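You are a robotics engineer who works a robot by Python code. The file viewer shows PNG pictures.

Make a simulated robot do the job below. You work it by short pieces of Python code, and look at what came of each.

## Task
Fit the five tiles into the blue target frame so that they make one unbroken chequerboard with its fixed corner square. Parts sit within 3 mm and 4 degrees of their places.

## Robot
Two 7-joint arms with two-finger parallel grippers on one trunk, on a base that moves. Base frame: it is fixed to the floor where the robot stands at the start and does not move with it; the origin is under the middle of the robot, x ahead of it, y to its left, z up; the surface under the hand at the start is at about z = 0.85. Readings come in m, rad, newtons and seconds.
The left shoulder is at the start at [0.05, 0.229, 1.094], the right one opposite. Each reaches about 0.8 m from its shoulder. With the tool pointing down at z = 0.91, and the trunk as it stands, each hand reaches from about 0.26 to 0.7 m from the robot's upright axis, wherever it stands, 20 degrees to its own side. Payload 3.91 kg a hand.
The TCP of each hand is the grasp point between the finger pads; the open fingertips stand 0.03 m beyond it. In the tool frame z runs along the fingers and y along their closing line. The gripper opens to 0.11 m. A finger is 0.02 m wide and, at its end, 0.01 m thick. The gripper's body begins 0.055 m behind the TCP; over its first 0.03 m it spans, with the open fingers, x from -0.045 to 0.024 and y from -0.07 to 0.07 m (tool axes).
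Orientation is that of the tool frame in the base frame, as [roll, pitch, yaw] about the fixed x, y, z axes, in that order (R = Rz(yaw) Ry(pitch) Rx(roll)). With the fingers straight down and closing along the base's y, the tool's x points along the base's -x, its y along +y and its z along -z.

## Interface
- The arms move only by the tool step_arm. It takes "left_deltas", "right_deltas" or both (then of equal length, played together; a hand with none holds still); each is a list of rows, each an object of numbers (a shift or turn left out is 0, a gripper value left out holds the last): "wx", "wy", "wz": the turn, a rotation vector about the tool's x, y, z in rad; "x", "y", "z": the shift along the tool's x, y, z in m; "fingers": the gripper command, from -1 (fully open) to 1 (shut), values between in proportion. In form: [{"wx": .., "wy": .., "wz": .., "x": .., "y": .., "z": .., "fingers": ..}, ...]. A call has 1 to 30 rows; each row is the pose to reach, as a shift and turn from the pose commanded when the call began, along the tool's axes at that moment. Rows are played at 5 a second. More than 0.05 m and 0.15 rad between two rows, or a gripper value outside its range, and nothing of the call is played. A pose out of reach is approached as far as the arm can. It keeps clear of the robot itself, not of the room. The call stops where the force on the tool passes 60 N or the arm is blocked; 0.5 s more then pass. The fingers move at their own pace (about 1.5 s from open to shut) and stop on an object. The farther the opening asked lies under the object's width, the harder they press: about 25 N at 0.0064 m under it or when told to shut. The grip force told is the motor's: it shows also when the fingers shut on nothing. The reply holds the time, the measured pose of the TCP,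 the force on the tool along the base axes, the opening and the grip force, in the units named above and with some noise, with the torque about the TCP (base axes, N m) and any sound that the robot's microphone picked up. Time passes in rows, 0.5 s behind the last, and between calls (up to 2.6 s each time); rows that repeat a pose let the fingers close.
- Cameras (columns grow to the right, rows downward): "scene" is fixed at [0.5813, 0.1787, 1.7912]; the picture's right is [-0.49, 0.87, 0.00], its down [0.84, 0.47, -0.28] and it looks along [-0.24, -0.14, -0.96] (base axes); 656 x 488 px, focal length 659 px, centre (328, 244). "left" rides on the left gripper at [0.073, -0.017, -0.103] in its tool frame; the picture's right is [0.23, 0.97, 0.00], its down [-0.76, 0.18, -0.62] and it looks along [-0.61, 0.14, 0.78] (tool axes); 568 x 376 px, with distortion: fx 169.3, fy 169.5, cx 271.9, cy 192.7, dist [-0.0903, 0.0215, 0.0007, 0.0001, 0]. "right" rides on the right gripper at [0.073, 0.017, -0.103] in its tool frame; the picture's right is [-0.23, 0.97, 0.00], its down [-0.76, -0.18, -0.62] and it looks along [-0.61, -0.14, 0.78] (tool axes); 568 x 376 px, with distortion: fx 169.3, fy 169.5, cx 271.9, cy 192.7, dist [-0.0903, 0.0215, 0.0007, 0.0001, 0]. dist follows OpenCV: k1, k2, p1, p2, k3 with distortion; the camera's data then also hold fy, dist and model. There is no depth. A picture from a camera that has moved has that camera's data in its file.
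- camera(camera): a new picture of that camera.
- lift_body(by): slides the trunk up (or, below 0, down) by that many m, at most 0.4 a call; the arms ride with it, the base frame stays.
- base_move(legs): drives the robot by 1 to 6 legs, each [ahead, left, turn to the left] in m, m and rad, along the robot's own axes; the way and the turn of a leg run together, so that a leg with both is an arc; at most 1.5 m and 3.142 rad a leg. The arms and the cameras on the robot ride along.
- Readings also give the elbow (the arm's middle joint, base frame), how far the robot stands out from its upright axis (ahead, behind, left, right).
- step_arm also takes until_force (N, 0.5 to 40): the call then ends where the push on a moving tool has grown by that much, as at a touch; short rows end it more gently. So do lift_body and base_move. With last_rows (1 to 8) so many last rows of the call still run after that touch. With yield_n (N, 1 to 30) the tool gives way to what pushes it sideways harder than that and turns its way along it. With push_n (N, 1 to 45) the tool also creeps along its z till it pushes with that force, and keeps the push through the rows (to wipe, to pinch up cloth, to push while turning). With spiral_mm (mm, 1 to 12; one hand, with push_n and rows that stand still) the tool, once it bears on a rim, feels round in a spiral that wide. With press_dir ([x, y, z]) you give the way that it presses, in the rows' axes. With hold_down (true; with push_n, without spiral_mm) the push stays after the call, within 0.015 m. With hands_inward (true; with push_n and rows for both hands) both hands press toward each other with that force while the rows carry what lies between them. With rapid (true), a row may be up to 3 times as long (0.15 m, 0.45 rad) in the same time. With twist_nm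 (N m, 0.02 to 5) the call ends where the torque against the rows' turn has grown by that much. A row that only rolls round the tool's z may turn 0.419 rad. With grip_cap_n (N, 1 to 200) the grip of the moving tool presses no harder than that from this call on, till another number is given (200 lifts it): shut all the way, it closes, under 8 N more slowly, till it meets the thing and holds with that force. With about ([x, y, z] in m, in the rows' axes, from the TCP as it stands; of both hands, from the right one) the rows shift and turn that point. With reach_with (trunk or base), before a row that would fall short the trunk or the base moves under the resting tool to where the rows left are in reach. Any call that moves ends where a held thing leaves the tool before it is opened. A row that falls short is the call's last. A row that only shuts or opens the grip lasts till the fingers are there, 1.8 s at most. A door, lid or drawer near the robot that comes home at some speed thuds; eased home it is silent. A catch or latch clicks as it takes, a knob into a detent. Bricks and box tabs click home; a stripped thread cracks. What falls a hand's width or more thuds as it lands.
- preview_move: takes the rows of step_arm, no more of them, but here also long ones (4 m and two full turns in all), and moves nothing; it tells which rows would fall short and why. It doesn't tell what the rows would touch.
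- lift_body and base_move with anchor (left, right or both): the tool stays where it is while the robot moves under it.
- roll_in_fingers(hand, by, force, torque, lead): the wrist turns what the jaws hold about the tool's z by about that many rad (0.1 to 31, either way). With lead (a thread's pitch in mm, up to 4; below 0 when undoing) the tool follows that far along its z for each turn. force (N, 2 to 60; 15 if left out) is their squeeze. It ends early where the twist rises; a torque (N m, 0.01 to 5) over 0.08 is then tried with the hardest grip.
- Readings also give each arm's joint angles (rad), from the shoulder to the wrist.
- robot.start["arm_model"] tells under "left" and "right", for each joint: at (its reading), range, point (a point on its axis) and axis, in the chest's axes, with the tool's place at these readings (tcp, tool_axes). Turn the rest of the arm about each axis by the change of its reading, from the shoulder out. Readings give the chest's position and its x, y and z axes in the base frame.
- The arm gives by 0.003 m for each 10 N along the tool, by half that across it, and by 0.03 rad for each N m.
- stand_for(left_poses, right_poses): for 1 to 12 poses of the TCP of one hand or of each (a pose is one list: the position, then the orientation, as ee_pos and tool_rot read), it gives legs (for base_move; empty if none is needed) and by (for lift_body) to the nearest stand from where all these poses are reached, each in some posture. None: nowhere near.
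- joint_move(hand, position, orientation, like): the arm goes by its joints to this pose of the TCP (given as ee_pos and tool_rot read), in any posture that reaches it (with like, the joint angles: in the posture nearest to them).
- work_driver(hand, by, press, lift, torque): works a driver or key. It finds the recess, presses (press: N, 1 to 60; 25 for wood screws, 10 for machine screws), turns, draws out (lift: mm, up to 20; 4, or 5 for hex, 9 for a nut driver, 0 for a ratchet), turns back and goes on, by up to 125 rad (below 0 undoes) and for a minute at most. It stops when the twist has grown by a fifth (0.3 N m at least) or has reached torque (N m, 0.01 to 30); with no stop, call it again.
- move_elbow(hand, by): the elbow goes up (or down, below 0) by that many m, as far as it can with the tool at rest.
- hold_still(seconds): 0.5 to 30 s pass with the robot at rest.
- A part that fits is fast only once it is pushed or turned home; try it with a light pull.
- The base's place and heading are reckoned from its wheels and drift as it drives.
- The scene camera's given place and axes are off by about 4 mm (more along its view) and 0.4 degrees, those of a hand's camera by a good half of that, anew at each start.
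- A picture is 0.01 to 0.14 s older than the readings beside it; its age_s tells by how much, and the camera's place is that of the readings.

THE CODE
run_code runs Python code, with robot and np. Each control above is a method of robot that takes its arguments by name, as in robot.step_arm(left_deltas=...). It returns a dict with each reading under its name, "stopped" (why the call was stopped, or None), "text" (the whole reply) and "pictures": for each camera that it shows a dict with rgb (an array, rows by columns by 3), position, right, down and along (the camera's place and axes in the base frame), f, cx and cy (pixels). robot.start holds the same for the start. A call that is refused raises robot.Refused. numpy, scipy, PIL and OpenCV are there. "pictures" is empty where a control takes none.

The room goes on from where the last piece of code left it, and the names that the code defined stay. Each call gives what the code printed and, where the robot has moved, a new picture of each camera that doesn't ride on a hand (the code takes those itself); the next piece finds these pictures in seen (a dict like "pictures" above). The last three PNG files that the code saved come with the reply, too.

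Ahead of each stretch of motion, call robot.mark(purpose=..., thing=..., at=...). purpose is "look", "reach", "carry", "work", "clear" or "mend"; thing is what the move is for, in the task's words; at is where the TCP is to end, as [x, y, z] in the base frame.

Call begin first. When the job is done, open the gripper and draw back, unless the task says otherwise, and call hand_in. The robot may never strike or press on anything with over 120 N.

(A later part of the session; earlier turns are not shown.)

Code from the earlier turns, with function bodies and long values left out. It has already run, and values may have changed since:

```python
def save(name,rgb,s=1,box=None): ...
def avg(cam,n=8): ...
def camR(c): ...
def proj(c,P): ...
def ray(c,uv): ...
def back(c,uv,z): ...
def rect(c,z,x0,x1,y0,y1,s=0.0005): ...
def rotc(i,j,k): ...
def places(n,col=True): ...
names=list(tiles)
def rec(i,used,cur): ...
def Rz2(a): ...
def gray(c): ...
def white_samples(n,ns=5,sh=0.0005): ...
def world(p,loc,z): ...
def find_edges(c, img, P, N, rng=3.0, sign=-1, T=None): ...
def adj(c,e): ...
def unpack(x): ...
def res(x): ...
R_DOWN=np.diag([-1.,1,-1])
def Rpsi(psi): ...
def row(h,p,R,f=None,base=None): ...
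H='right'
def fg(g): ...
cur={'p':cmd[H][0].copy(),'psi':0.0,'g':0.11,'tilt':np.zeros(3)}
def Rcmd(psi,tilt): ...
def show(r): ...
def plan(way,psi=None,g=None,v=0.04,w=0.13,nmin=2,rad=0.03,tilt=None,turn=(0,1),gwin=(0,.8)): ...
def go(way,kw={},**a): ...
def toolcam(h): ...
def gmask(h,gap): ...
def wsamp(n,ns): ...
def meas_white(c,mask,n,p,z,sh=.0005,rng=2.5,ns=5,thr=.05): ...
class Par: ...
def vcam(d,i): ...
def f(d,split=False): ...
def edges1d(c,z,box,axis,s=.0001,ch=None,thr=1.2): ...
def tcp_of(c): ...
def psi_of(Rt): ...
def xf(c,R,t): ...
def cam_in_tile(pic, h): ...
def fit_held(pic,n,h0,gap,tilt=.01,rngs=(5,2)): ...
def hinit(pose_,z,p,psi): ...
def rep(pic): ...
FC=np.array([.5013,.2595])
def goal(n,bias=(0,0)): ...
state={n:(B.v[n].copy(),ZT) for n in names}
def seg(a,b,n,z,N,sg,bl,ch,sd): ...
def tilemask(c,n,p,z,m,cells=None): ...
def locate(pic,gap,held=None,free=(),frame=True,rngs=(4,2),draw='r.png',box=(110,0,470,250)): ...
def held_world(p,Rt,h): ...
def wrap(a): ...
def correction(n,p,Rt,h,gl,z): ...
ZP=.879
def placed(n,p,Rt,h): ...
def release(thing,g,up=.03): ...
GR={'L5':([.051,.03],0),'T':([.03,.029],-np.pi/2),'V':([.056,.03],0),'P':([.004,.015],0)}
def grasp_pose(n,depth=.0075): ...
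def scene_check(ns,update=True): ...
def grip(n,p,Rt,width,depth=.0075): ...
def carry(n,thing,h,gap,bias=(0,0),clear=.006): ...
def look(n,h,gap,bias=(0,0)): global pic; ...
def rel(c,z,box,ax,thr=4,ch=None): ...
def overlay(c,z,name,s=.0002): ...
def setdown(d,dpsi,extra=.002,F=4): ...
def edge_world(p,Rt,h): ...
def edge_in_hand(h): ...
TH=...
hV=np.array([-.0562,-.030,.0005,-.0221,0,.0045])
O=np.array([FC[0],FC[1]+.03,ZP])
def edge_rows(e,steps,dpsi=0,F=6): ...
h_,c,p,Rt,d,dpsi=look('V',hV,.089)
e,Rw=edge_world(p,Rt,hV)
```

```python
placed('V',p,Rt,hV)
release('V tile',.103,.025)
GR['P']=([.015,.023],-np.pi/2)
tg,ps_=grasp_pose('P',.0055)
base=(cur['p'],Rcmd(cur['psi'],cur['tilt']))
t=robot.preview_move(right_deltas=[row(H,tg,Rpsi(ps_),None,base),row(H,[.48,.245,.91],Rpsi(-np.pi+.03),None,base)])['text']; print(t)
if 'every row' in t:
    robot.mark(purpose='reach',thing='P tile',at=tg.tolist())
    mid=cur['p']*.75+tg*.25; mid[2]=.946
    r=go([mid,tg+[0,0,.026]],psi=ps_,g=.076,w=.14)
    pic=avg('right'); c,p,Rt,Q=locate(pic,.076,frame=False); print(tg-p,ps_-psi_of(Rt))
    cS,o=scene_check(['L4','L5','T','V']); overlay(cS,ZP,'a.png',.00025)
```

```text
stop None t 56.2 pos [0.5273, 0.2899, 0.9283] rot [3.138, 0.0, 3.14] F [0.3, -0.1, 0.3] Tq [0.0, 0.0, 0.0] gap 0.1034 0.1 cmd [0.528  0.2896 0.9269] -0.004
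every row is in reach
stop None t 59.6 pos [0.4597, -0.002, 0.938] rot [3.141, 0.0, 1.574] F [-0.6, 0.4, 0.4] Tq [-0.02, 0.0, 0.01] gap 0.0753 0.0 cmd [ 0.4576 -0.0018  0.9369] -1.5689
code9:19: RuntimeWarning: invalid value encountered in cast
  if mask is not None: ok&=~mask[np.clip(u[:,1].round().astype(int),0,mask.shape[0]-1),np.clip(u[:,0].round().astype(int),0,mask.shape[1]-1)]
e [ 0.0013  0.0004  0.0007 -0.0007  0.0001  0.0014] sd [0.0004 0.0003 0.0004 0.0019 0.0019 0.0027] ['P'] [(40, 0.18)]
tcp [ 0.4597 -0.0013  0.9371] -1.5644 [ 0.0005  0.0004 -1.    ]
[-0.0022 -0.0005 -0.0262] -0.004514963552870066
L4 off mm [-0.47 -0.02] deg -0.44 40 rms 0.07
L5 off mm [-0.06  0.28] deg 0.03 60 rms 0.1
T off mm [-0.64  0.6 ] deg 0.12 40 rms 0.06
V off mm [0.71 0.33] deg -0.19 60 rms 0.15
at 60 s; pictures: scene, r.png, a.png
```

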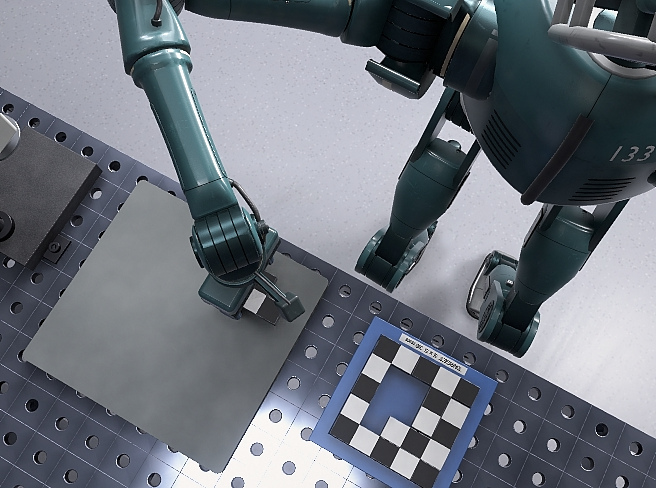

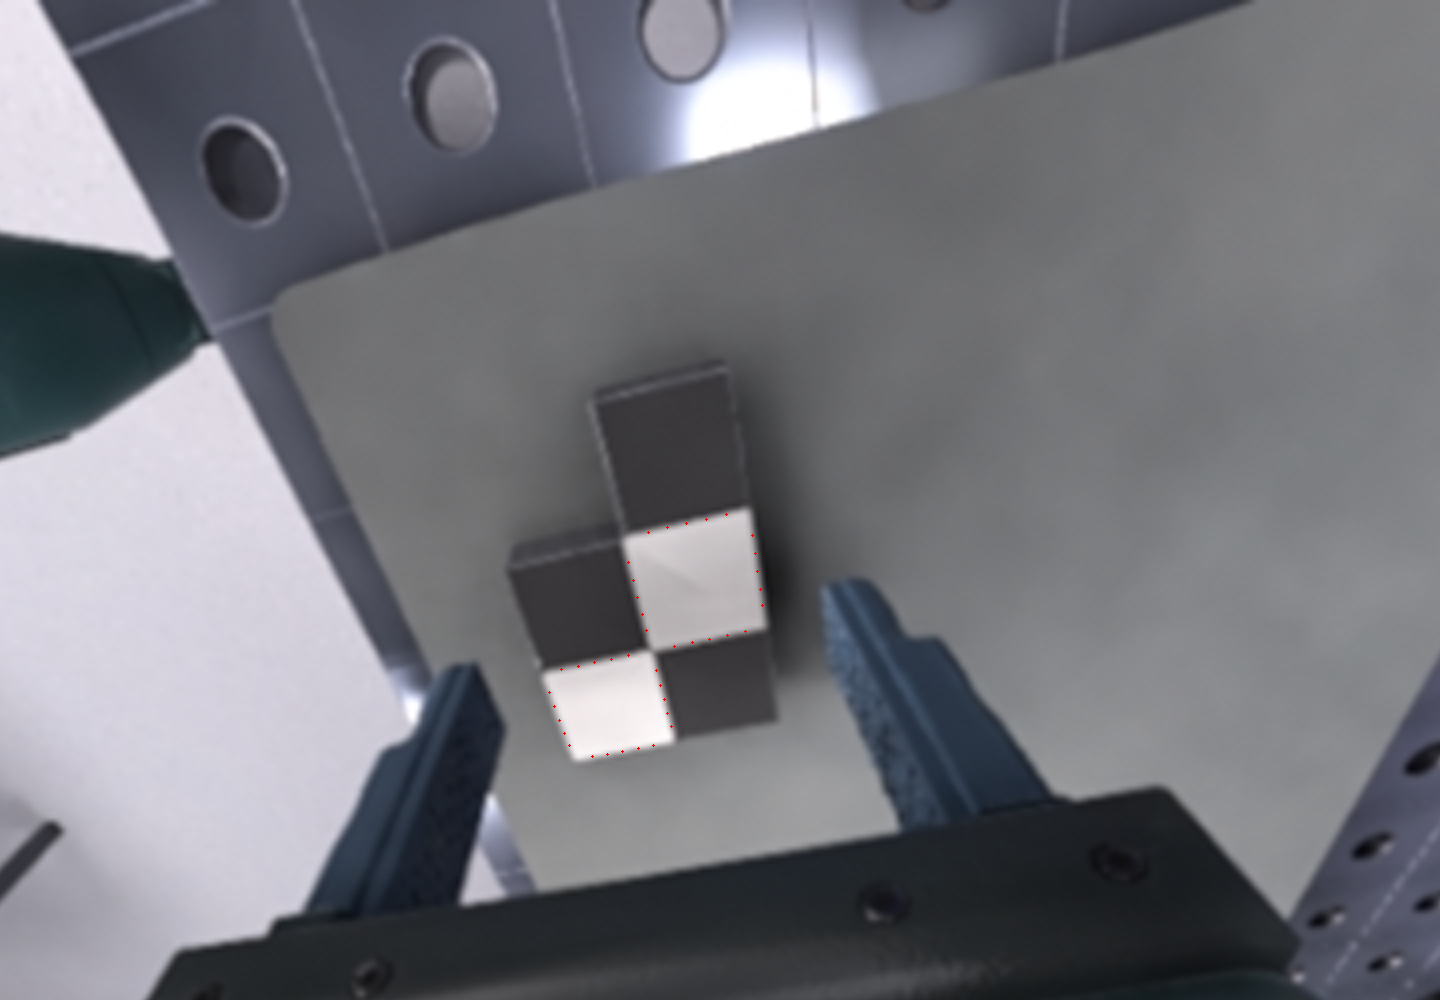

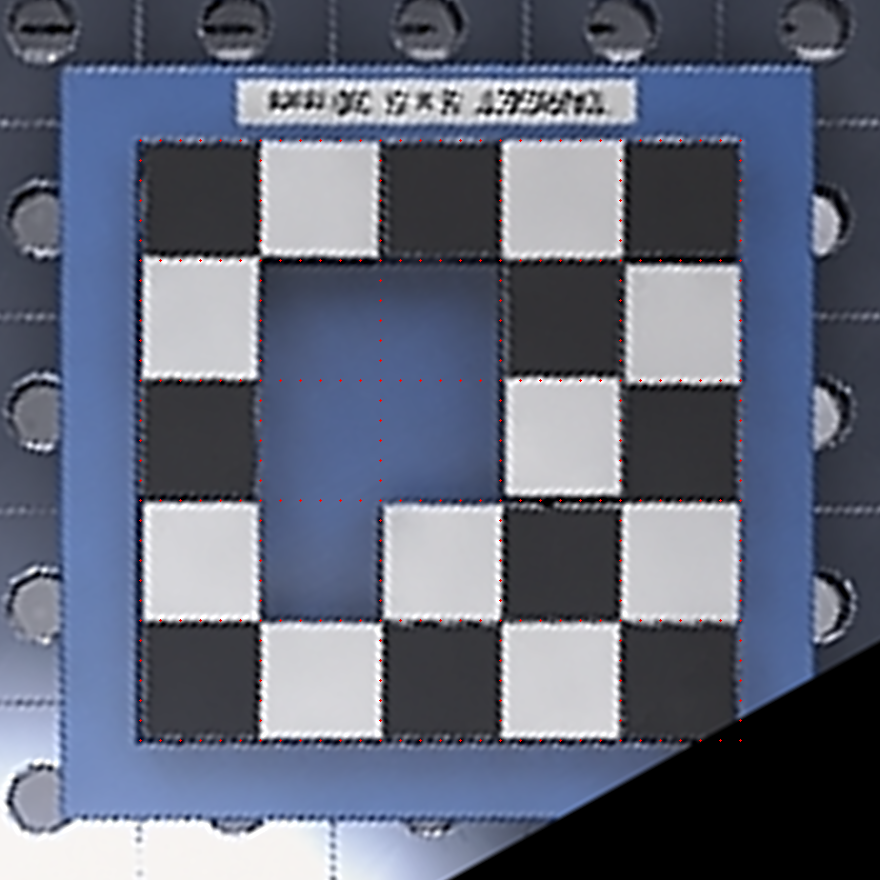

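```python
for n in o: state[n]=(o[n],ZP)
hP=grip('P',p,Rt,.059,.0055)
if abs(hP[3]+.024)<.002:
    hP,c,p,Rt,d,dpsi=carry('P','P tile',hP,.059,(-.0003,.0003),clear=.005)
    overlay(c,ZP,'a.png')
```

```text
stop None t 61.2 pos [0.4566, -0.0023, 0.9115] rot [-3.141, 0.0, 1.576] F [-0.3, -1.0, -0.3] Tq [0.0, 0.0, 0.03] gap 0.0584 22.9 cmd [ 0.4576 -0.0018  0.9109] -1.5707
P in hand [ 0.0231 -0.015   1.5736 -0.0249  0.0001  0.001 ] sd [0.0002 0.0001 0.0018 0.0003 0.0027 0.0028] 57 rms px 0.079
stop None t 65.3 pos [0.4927, 0.2448, 0.9268] rot [3.141, -0.001, 0.004] F [-0.2, 0.4, -0.5] Tq [0.01, 0.01, 0.0] gap 0.0584 23.1 cmd [0.494  0.2447 0.9249] -3.1444
P in hand [ 0.0229 -0.015   1.5729 -0.0244 -0.0002  0.0019] sd [0.0003 0.0001 0.0023 0.0004 0.0034 0.0038] 52 rms px 0.081
e [ 0.0013 -0.      0.0006 -0.0023 -0.0021  0.0013] sd [0.0002 0.0002 0.0001 0.0012 0.0016 0.0006] ['L5', 'T', 'V'] [(50, 0.33), (10, 0.17), (41, 0.22), (43, 0.97)]
tcp [0.4938 0.2449 0.9252] -3.1378 [ 0.0034 -0.0015 -1.    ]
tile centre [0.4951 0.2419 0.9008] normal [-0.0054  0.0014  1.    ] move [-0.0001 -0.0001 -0.0218] turn -0.0059
at 65 s; pictures: scene, r.png, l.png, a.png
```

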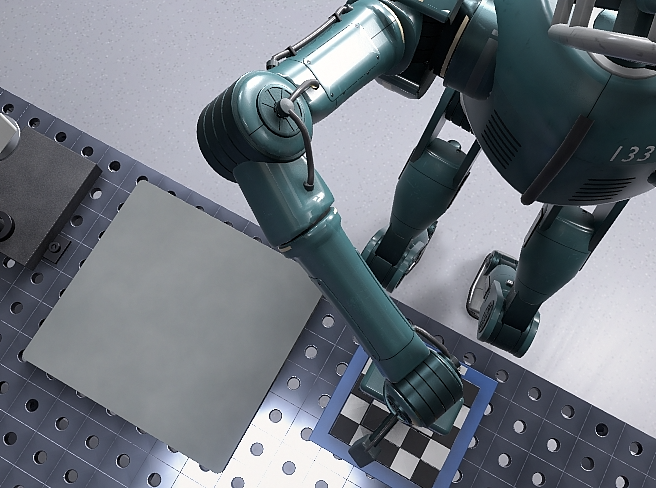

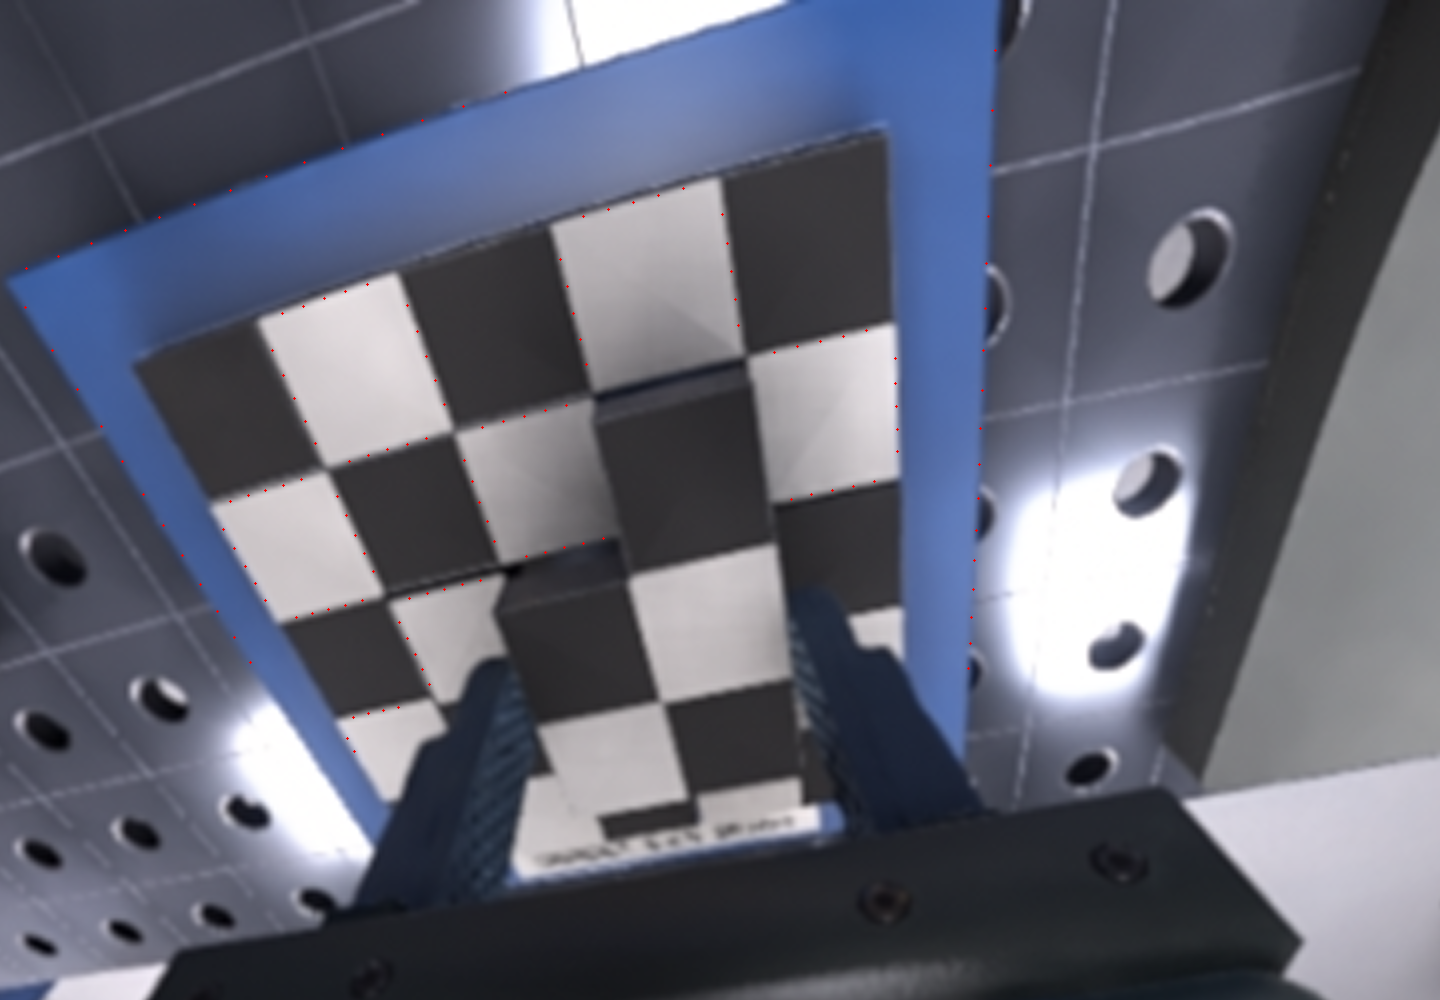

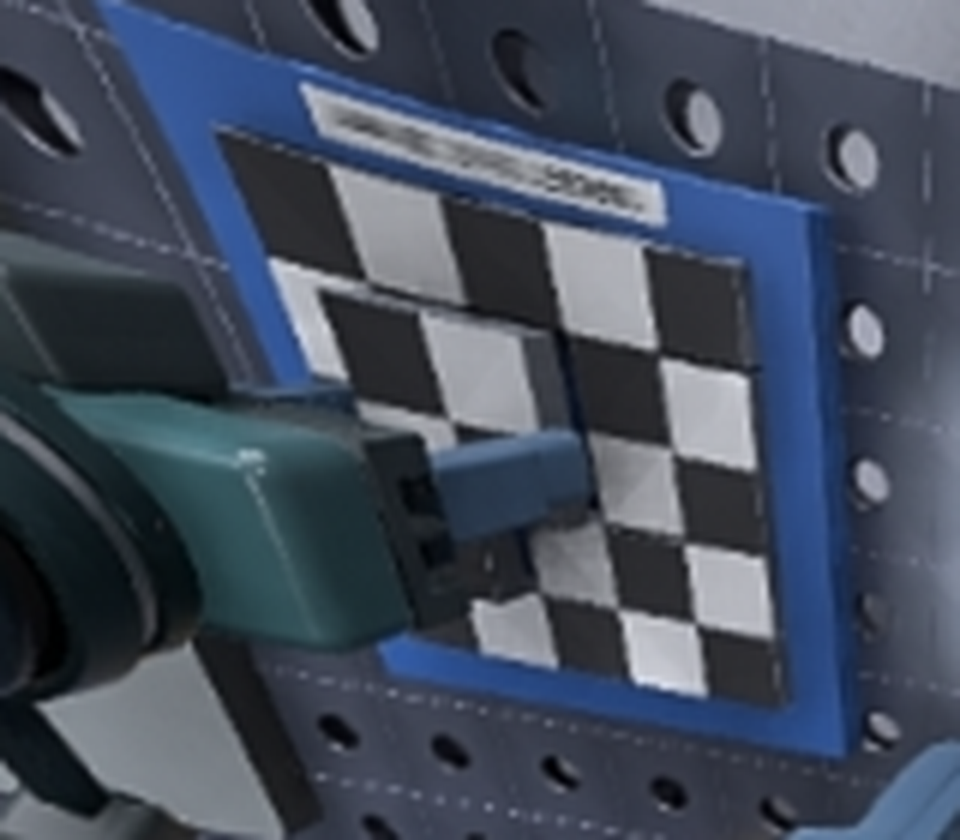

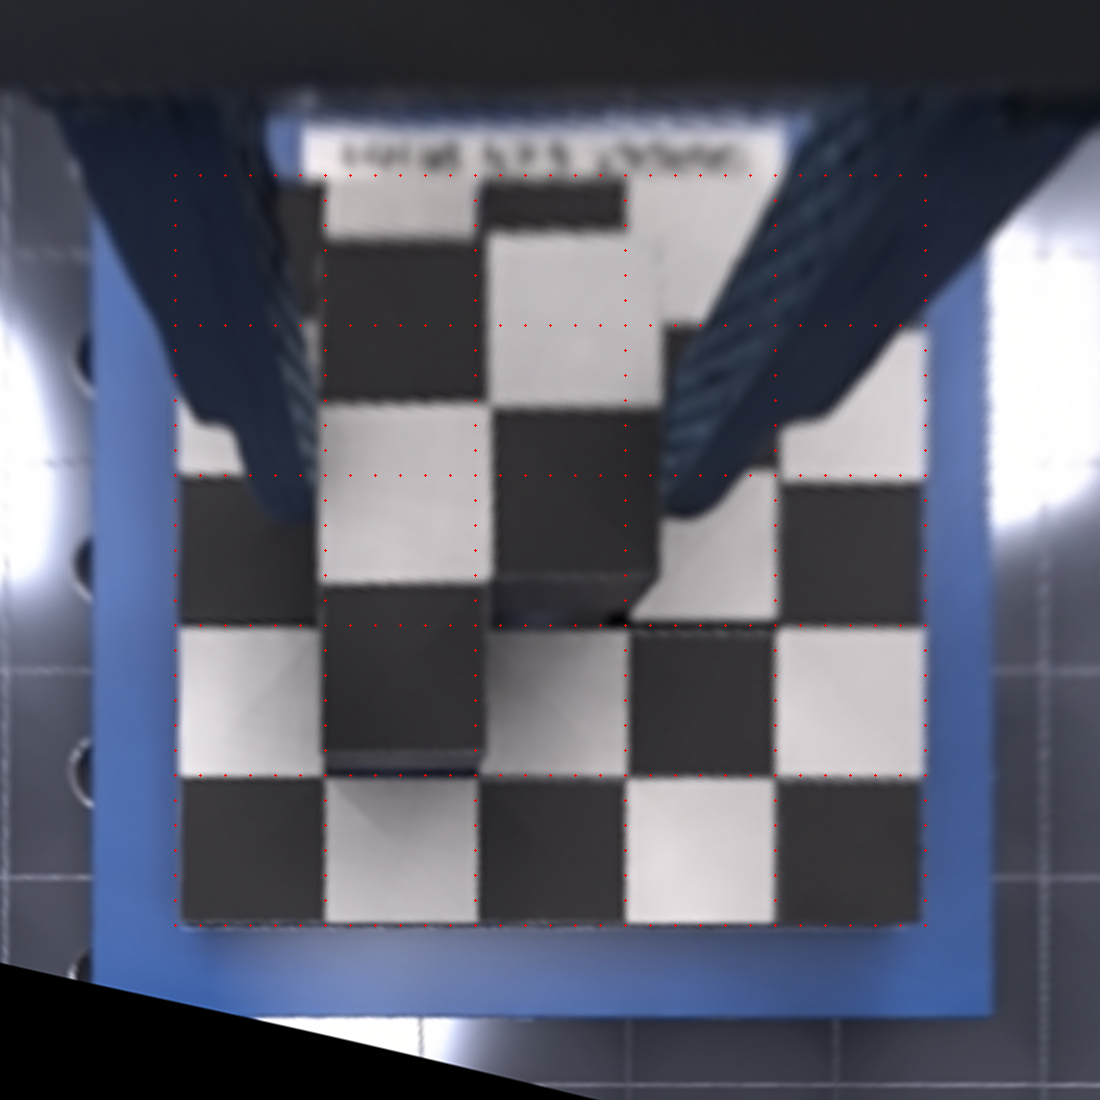

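```python
r=setdown(np.array([d[0],d[1],-.0152]),dpsi*.6,extra=0,F=3)
hP,c,p,Rt,d,dpsi=look('P',hP,.059,(-.0003,.0003))
```

```text
stop None t 66.9 pos [0.492, 0.2451, 0.9097] rot [-3.14, 0.0, -0.005] F [0.9, 0.1, 1.4] Tq [0.04, 0.0, -0.01] gap 0.0584 23.0 cmd [0.4937 0.2448 0.91  ] -3.1479
P in hand [ 0.0229 -0.015   1.5734 -0.0244 -0.0006  0.002 ] sd [0.0002 0.0001 0.0019 0.0003 0.0033 0.0035] 57 rms px 0.101
e [ 0.0032  0.0006  0.0011 -0.0025 -0.0023 -0.002 ] sd [0.0002 0.0002 0.0001 0.0011 0.0014 0.0006] ['L5', 'T', 'V'] [(50, 0.27), (10, 0.55), (35, 0.16), (39, 0.97)]
tcp [0.4931 0.2444 0.9098] 3.1367 [ 0.004  -0.0011 -1.    ]
tile centre [0.4944 0.2414 0.8854] normal [-0.006   0.0005  1.    ] move [ 0.0006  0.0004 -0.0064] turn 0.0023
at 67 s; pictures: scene, r.png, l.png
```

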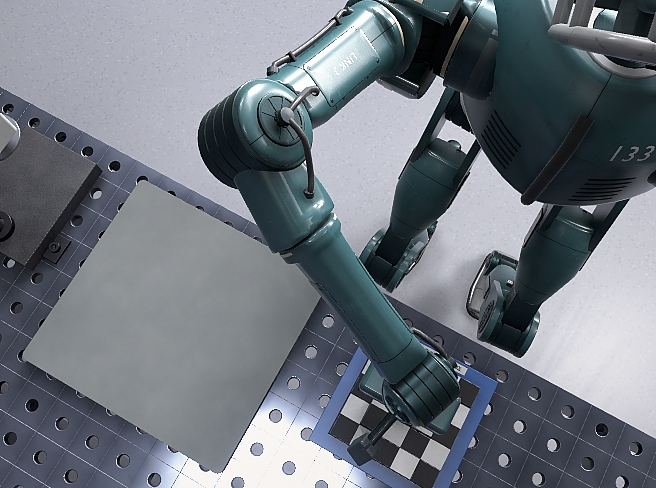

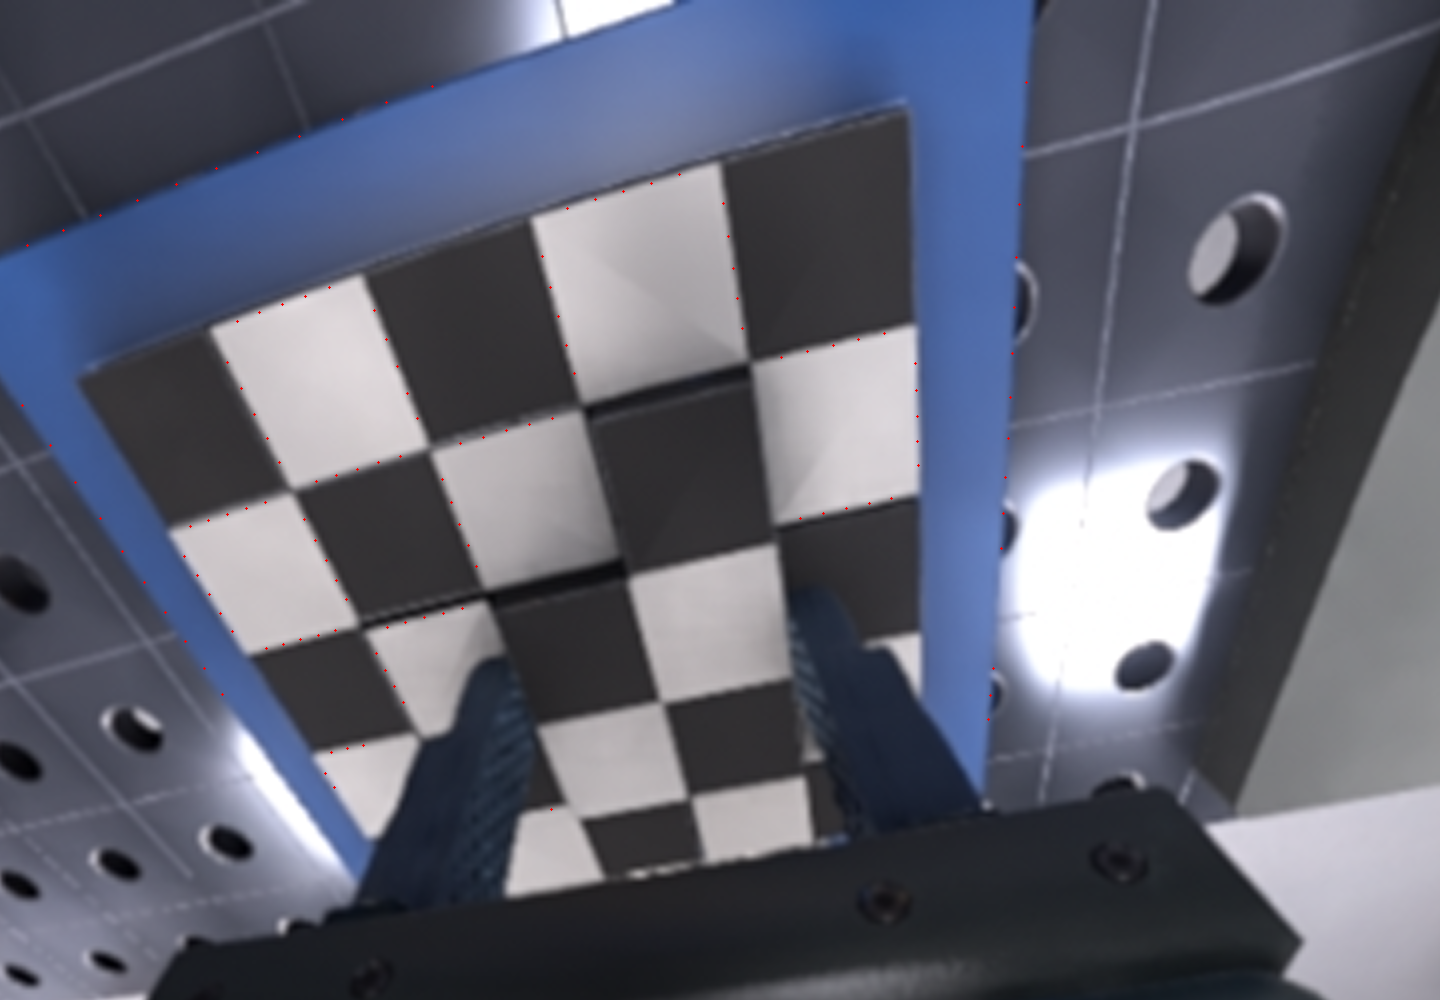

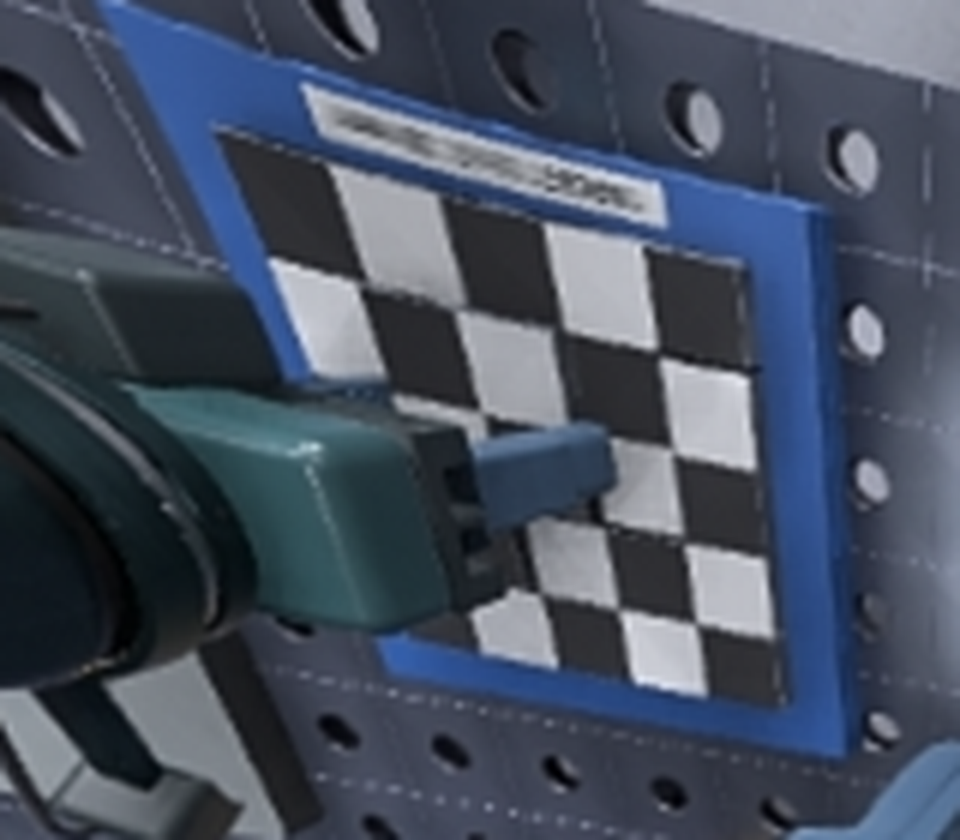

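```python
placed('P',p,Rt,hP)
release('P tile',.068,.03)
sP=state.pop('P'); pic=avg('right')
c,p,Rt,Q=locate(pic,.068); state['P']=sP
for n in ('P','V','L5'):
    h=fit_held(pic,n,hinit(state[n][0],ZP,p,psi_of(Rt)),.068,.02); correction(n,p,Rt,h,goal(n),ZP)
save('l.png',avg('left',4)['rgb'],6,(40,15,200,155))
```

```text
stop None t 68.4 pos [0.492, 0.246, 0.9397] rot [-3.14, -0.001, -0.005] F [0.7, 0.0, 0.9] Tq [-0.03, 0.0, 0.0] gap 0.0686 0.1 cmd [0.4931 0.2444 0.9398] -3.1479
e [ 0.0008  0.0011  0.0009  0.0004 -0.0053  0.0002] sd [0.0002 0.0002 0.0001 0.0012 0.0013 0.0006] ['L4', 'L5', 'T', 'V'] [(21, 0.19), (60, 0.19), (26, 0.48), (45, 0.21), (43, 0.77)]
tcp [0.4932 0.2448 0.9391] 3.1373 [ 0.0062 -0.0014 -1.    ]
P in hand [ 0.0228 -0.0147 -4.7129 -0.0603 -0.0004 -0.0059] sd [0.0002 0.0002 0.0022 0.0004 0.0068 0.0061] 72 rms px 0.054
tile centre [0.4945 0.2414 0.8788] normal [-0.0003  0.001   1.    ] move [0.0008 0.0001 0.0002] turn 0.0048
V in hand [ 0.0215 -0.0153 -3.1423 -0.0596  0.0052 -0.0052] sd [0.0001 0.0001 0.0011 0.0004 0.0039 0.004 ] 81 rms px 0.073
tile centre [0.5141 0.3017 0.8792] normal [-0.001   0.0066  1.    ] move [-0.0006 -0.0003 -0.0002] turn 0.005
L5 in hand [-0.0376 -0.045  -4.7085 -0.0603 -0.0043 -0.0024] sd [0.0003 0.0001 0.0006 0.0004 0.0032 0.0077] 108 rms px 0.085
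tile centre [0.5553 0.2357 0.879 ] normal [-0.0039 -0.0028  1.    ] move [ 0.     -0.0003  0.    ] turn 0.0004
at 68 s; pictures: scene, r.png, l.png
```

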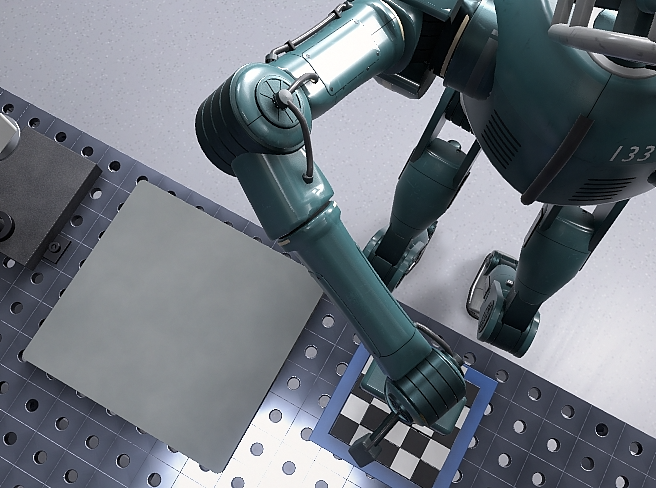

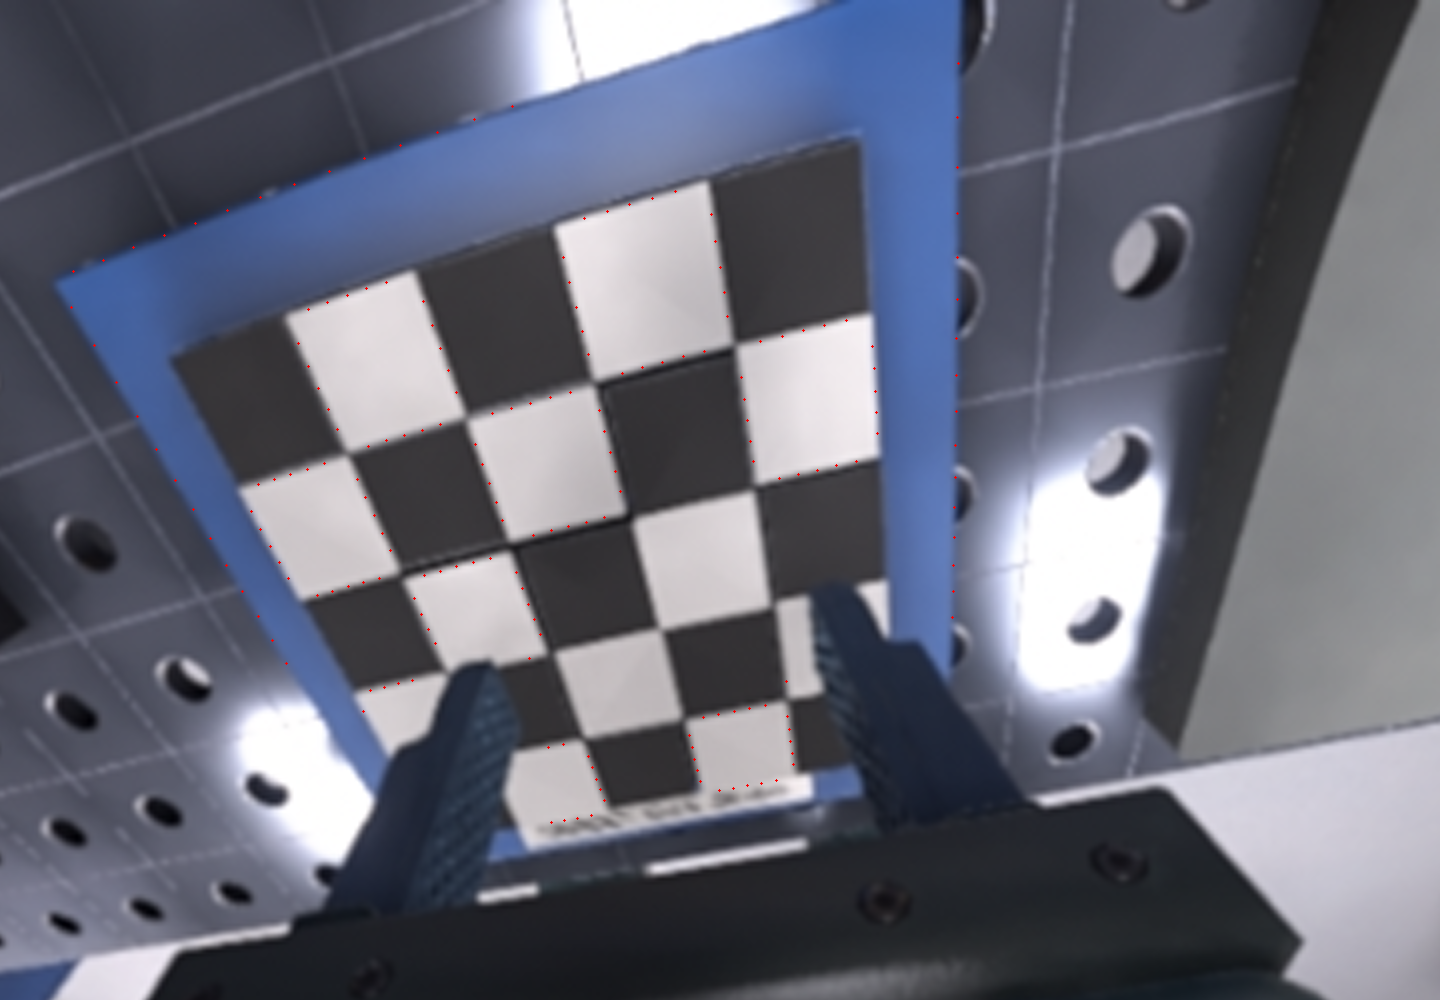

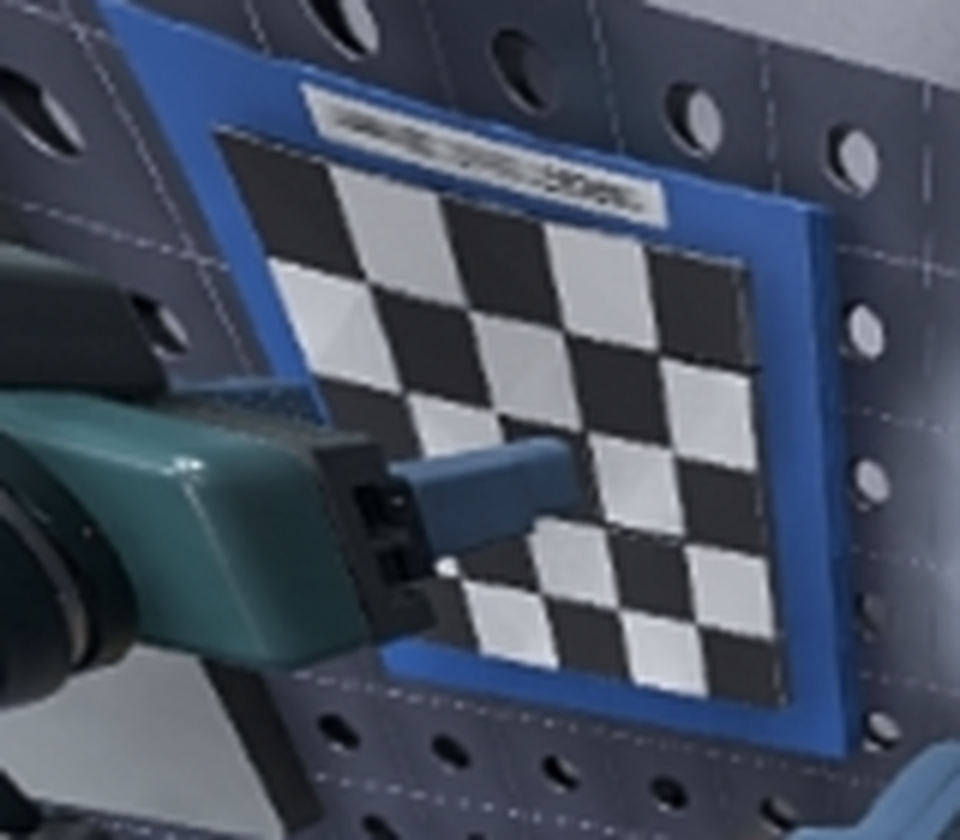

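```python
tg=[.46,.09,1.06]; robot.mark(purpose='clear',thing='chequerboard',at=tg)
r=go([tg],g=.11)
cS,o=scene_check(names); overlay(cS,ZP,'a.png',.00025)
save('l.png',avg('left',4)['rgb'],6,(40,15,200,155))
```

```text
stop None t 70.2 pos [0.4586, 0.0917, 1.0601] rot [-3.139, 0.002, -0.005] F [-0.2, 0.0, -0.8] Tq [0.0, -0.01, 0.01] gap 0.1098 0.0 cmd [0.46 0.09 1.06] -3.1479
L4 off mm [-0.52 -0.25] deg -0.46 40 rms 0.12
V off mm [0.69 0.33] deg -0.24 60 rms 0.14
P off mm [-0.96 -0.14] deg -0.08 40 rms 0.08
T off mm [-0.64  0.66] deg 0.22 40 rms 0.06
L5 off mm [-0.07  0.31] deg 0.03 60 rms 0.09
at 70 s; pictures: scene, a.png, l.png
```

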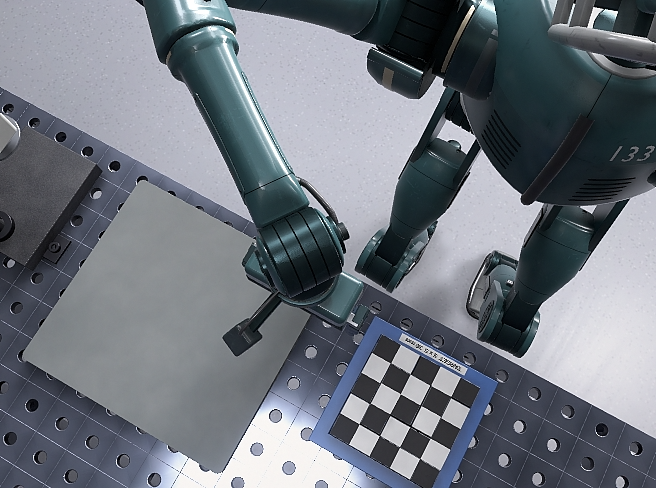

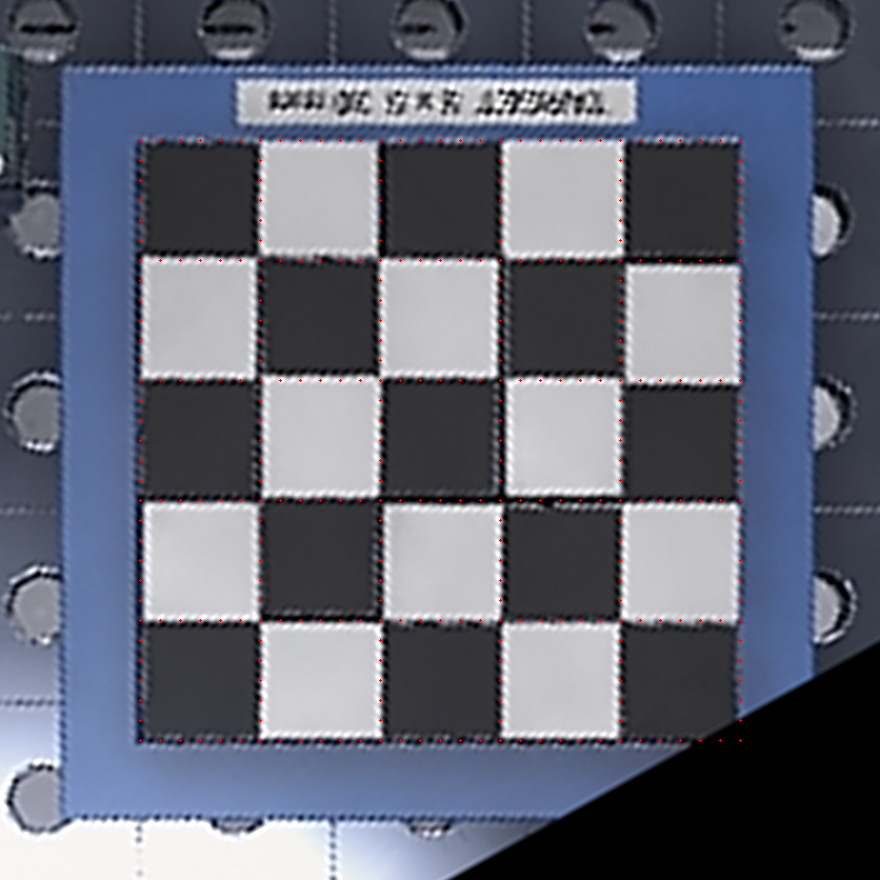

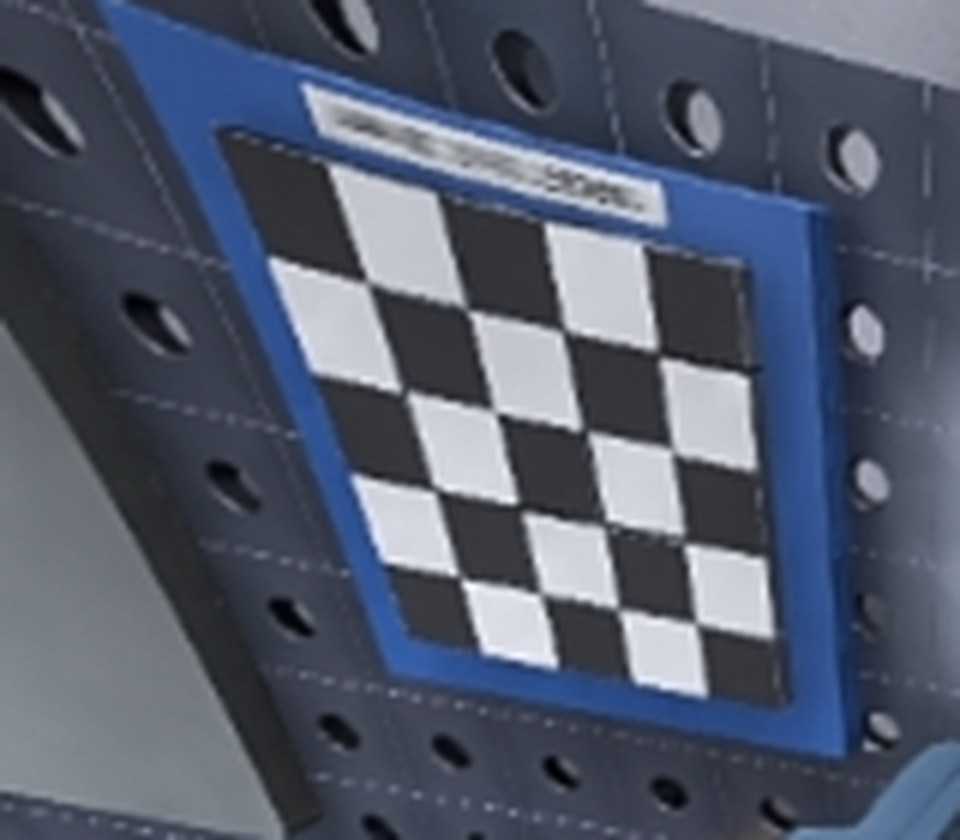

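Request:
hand_in()

```text
Handed in.
```

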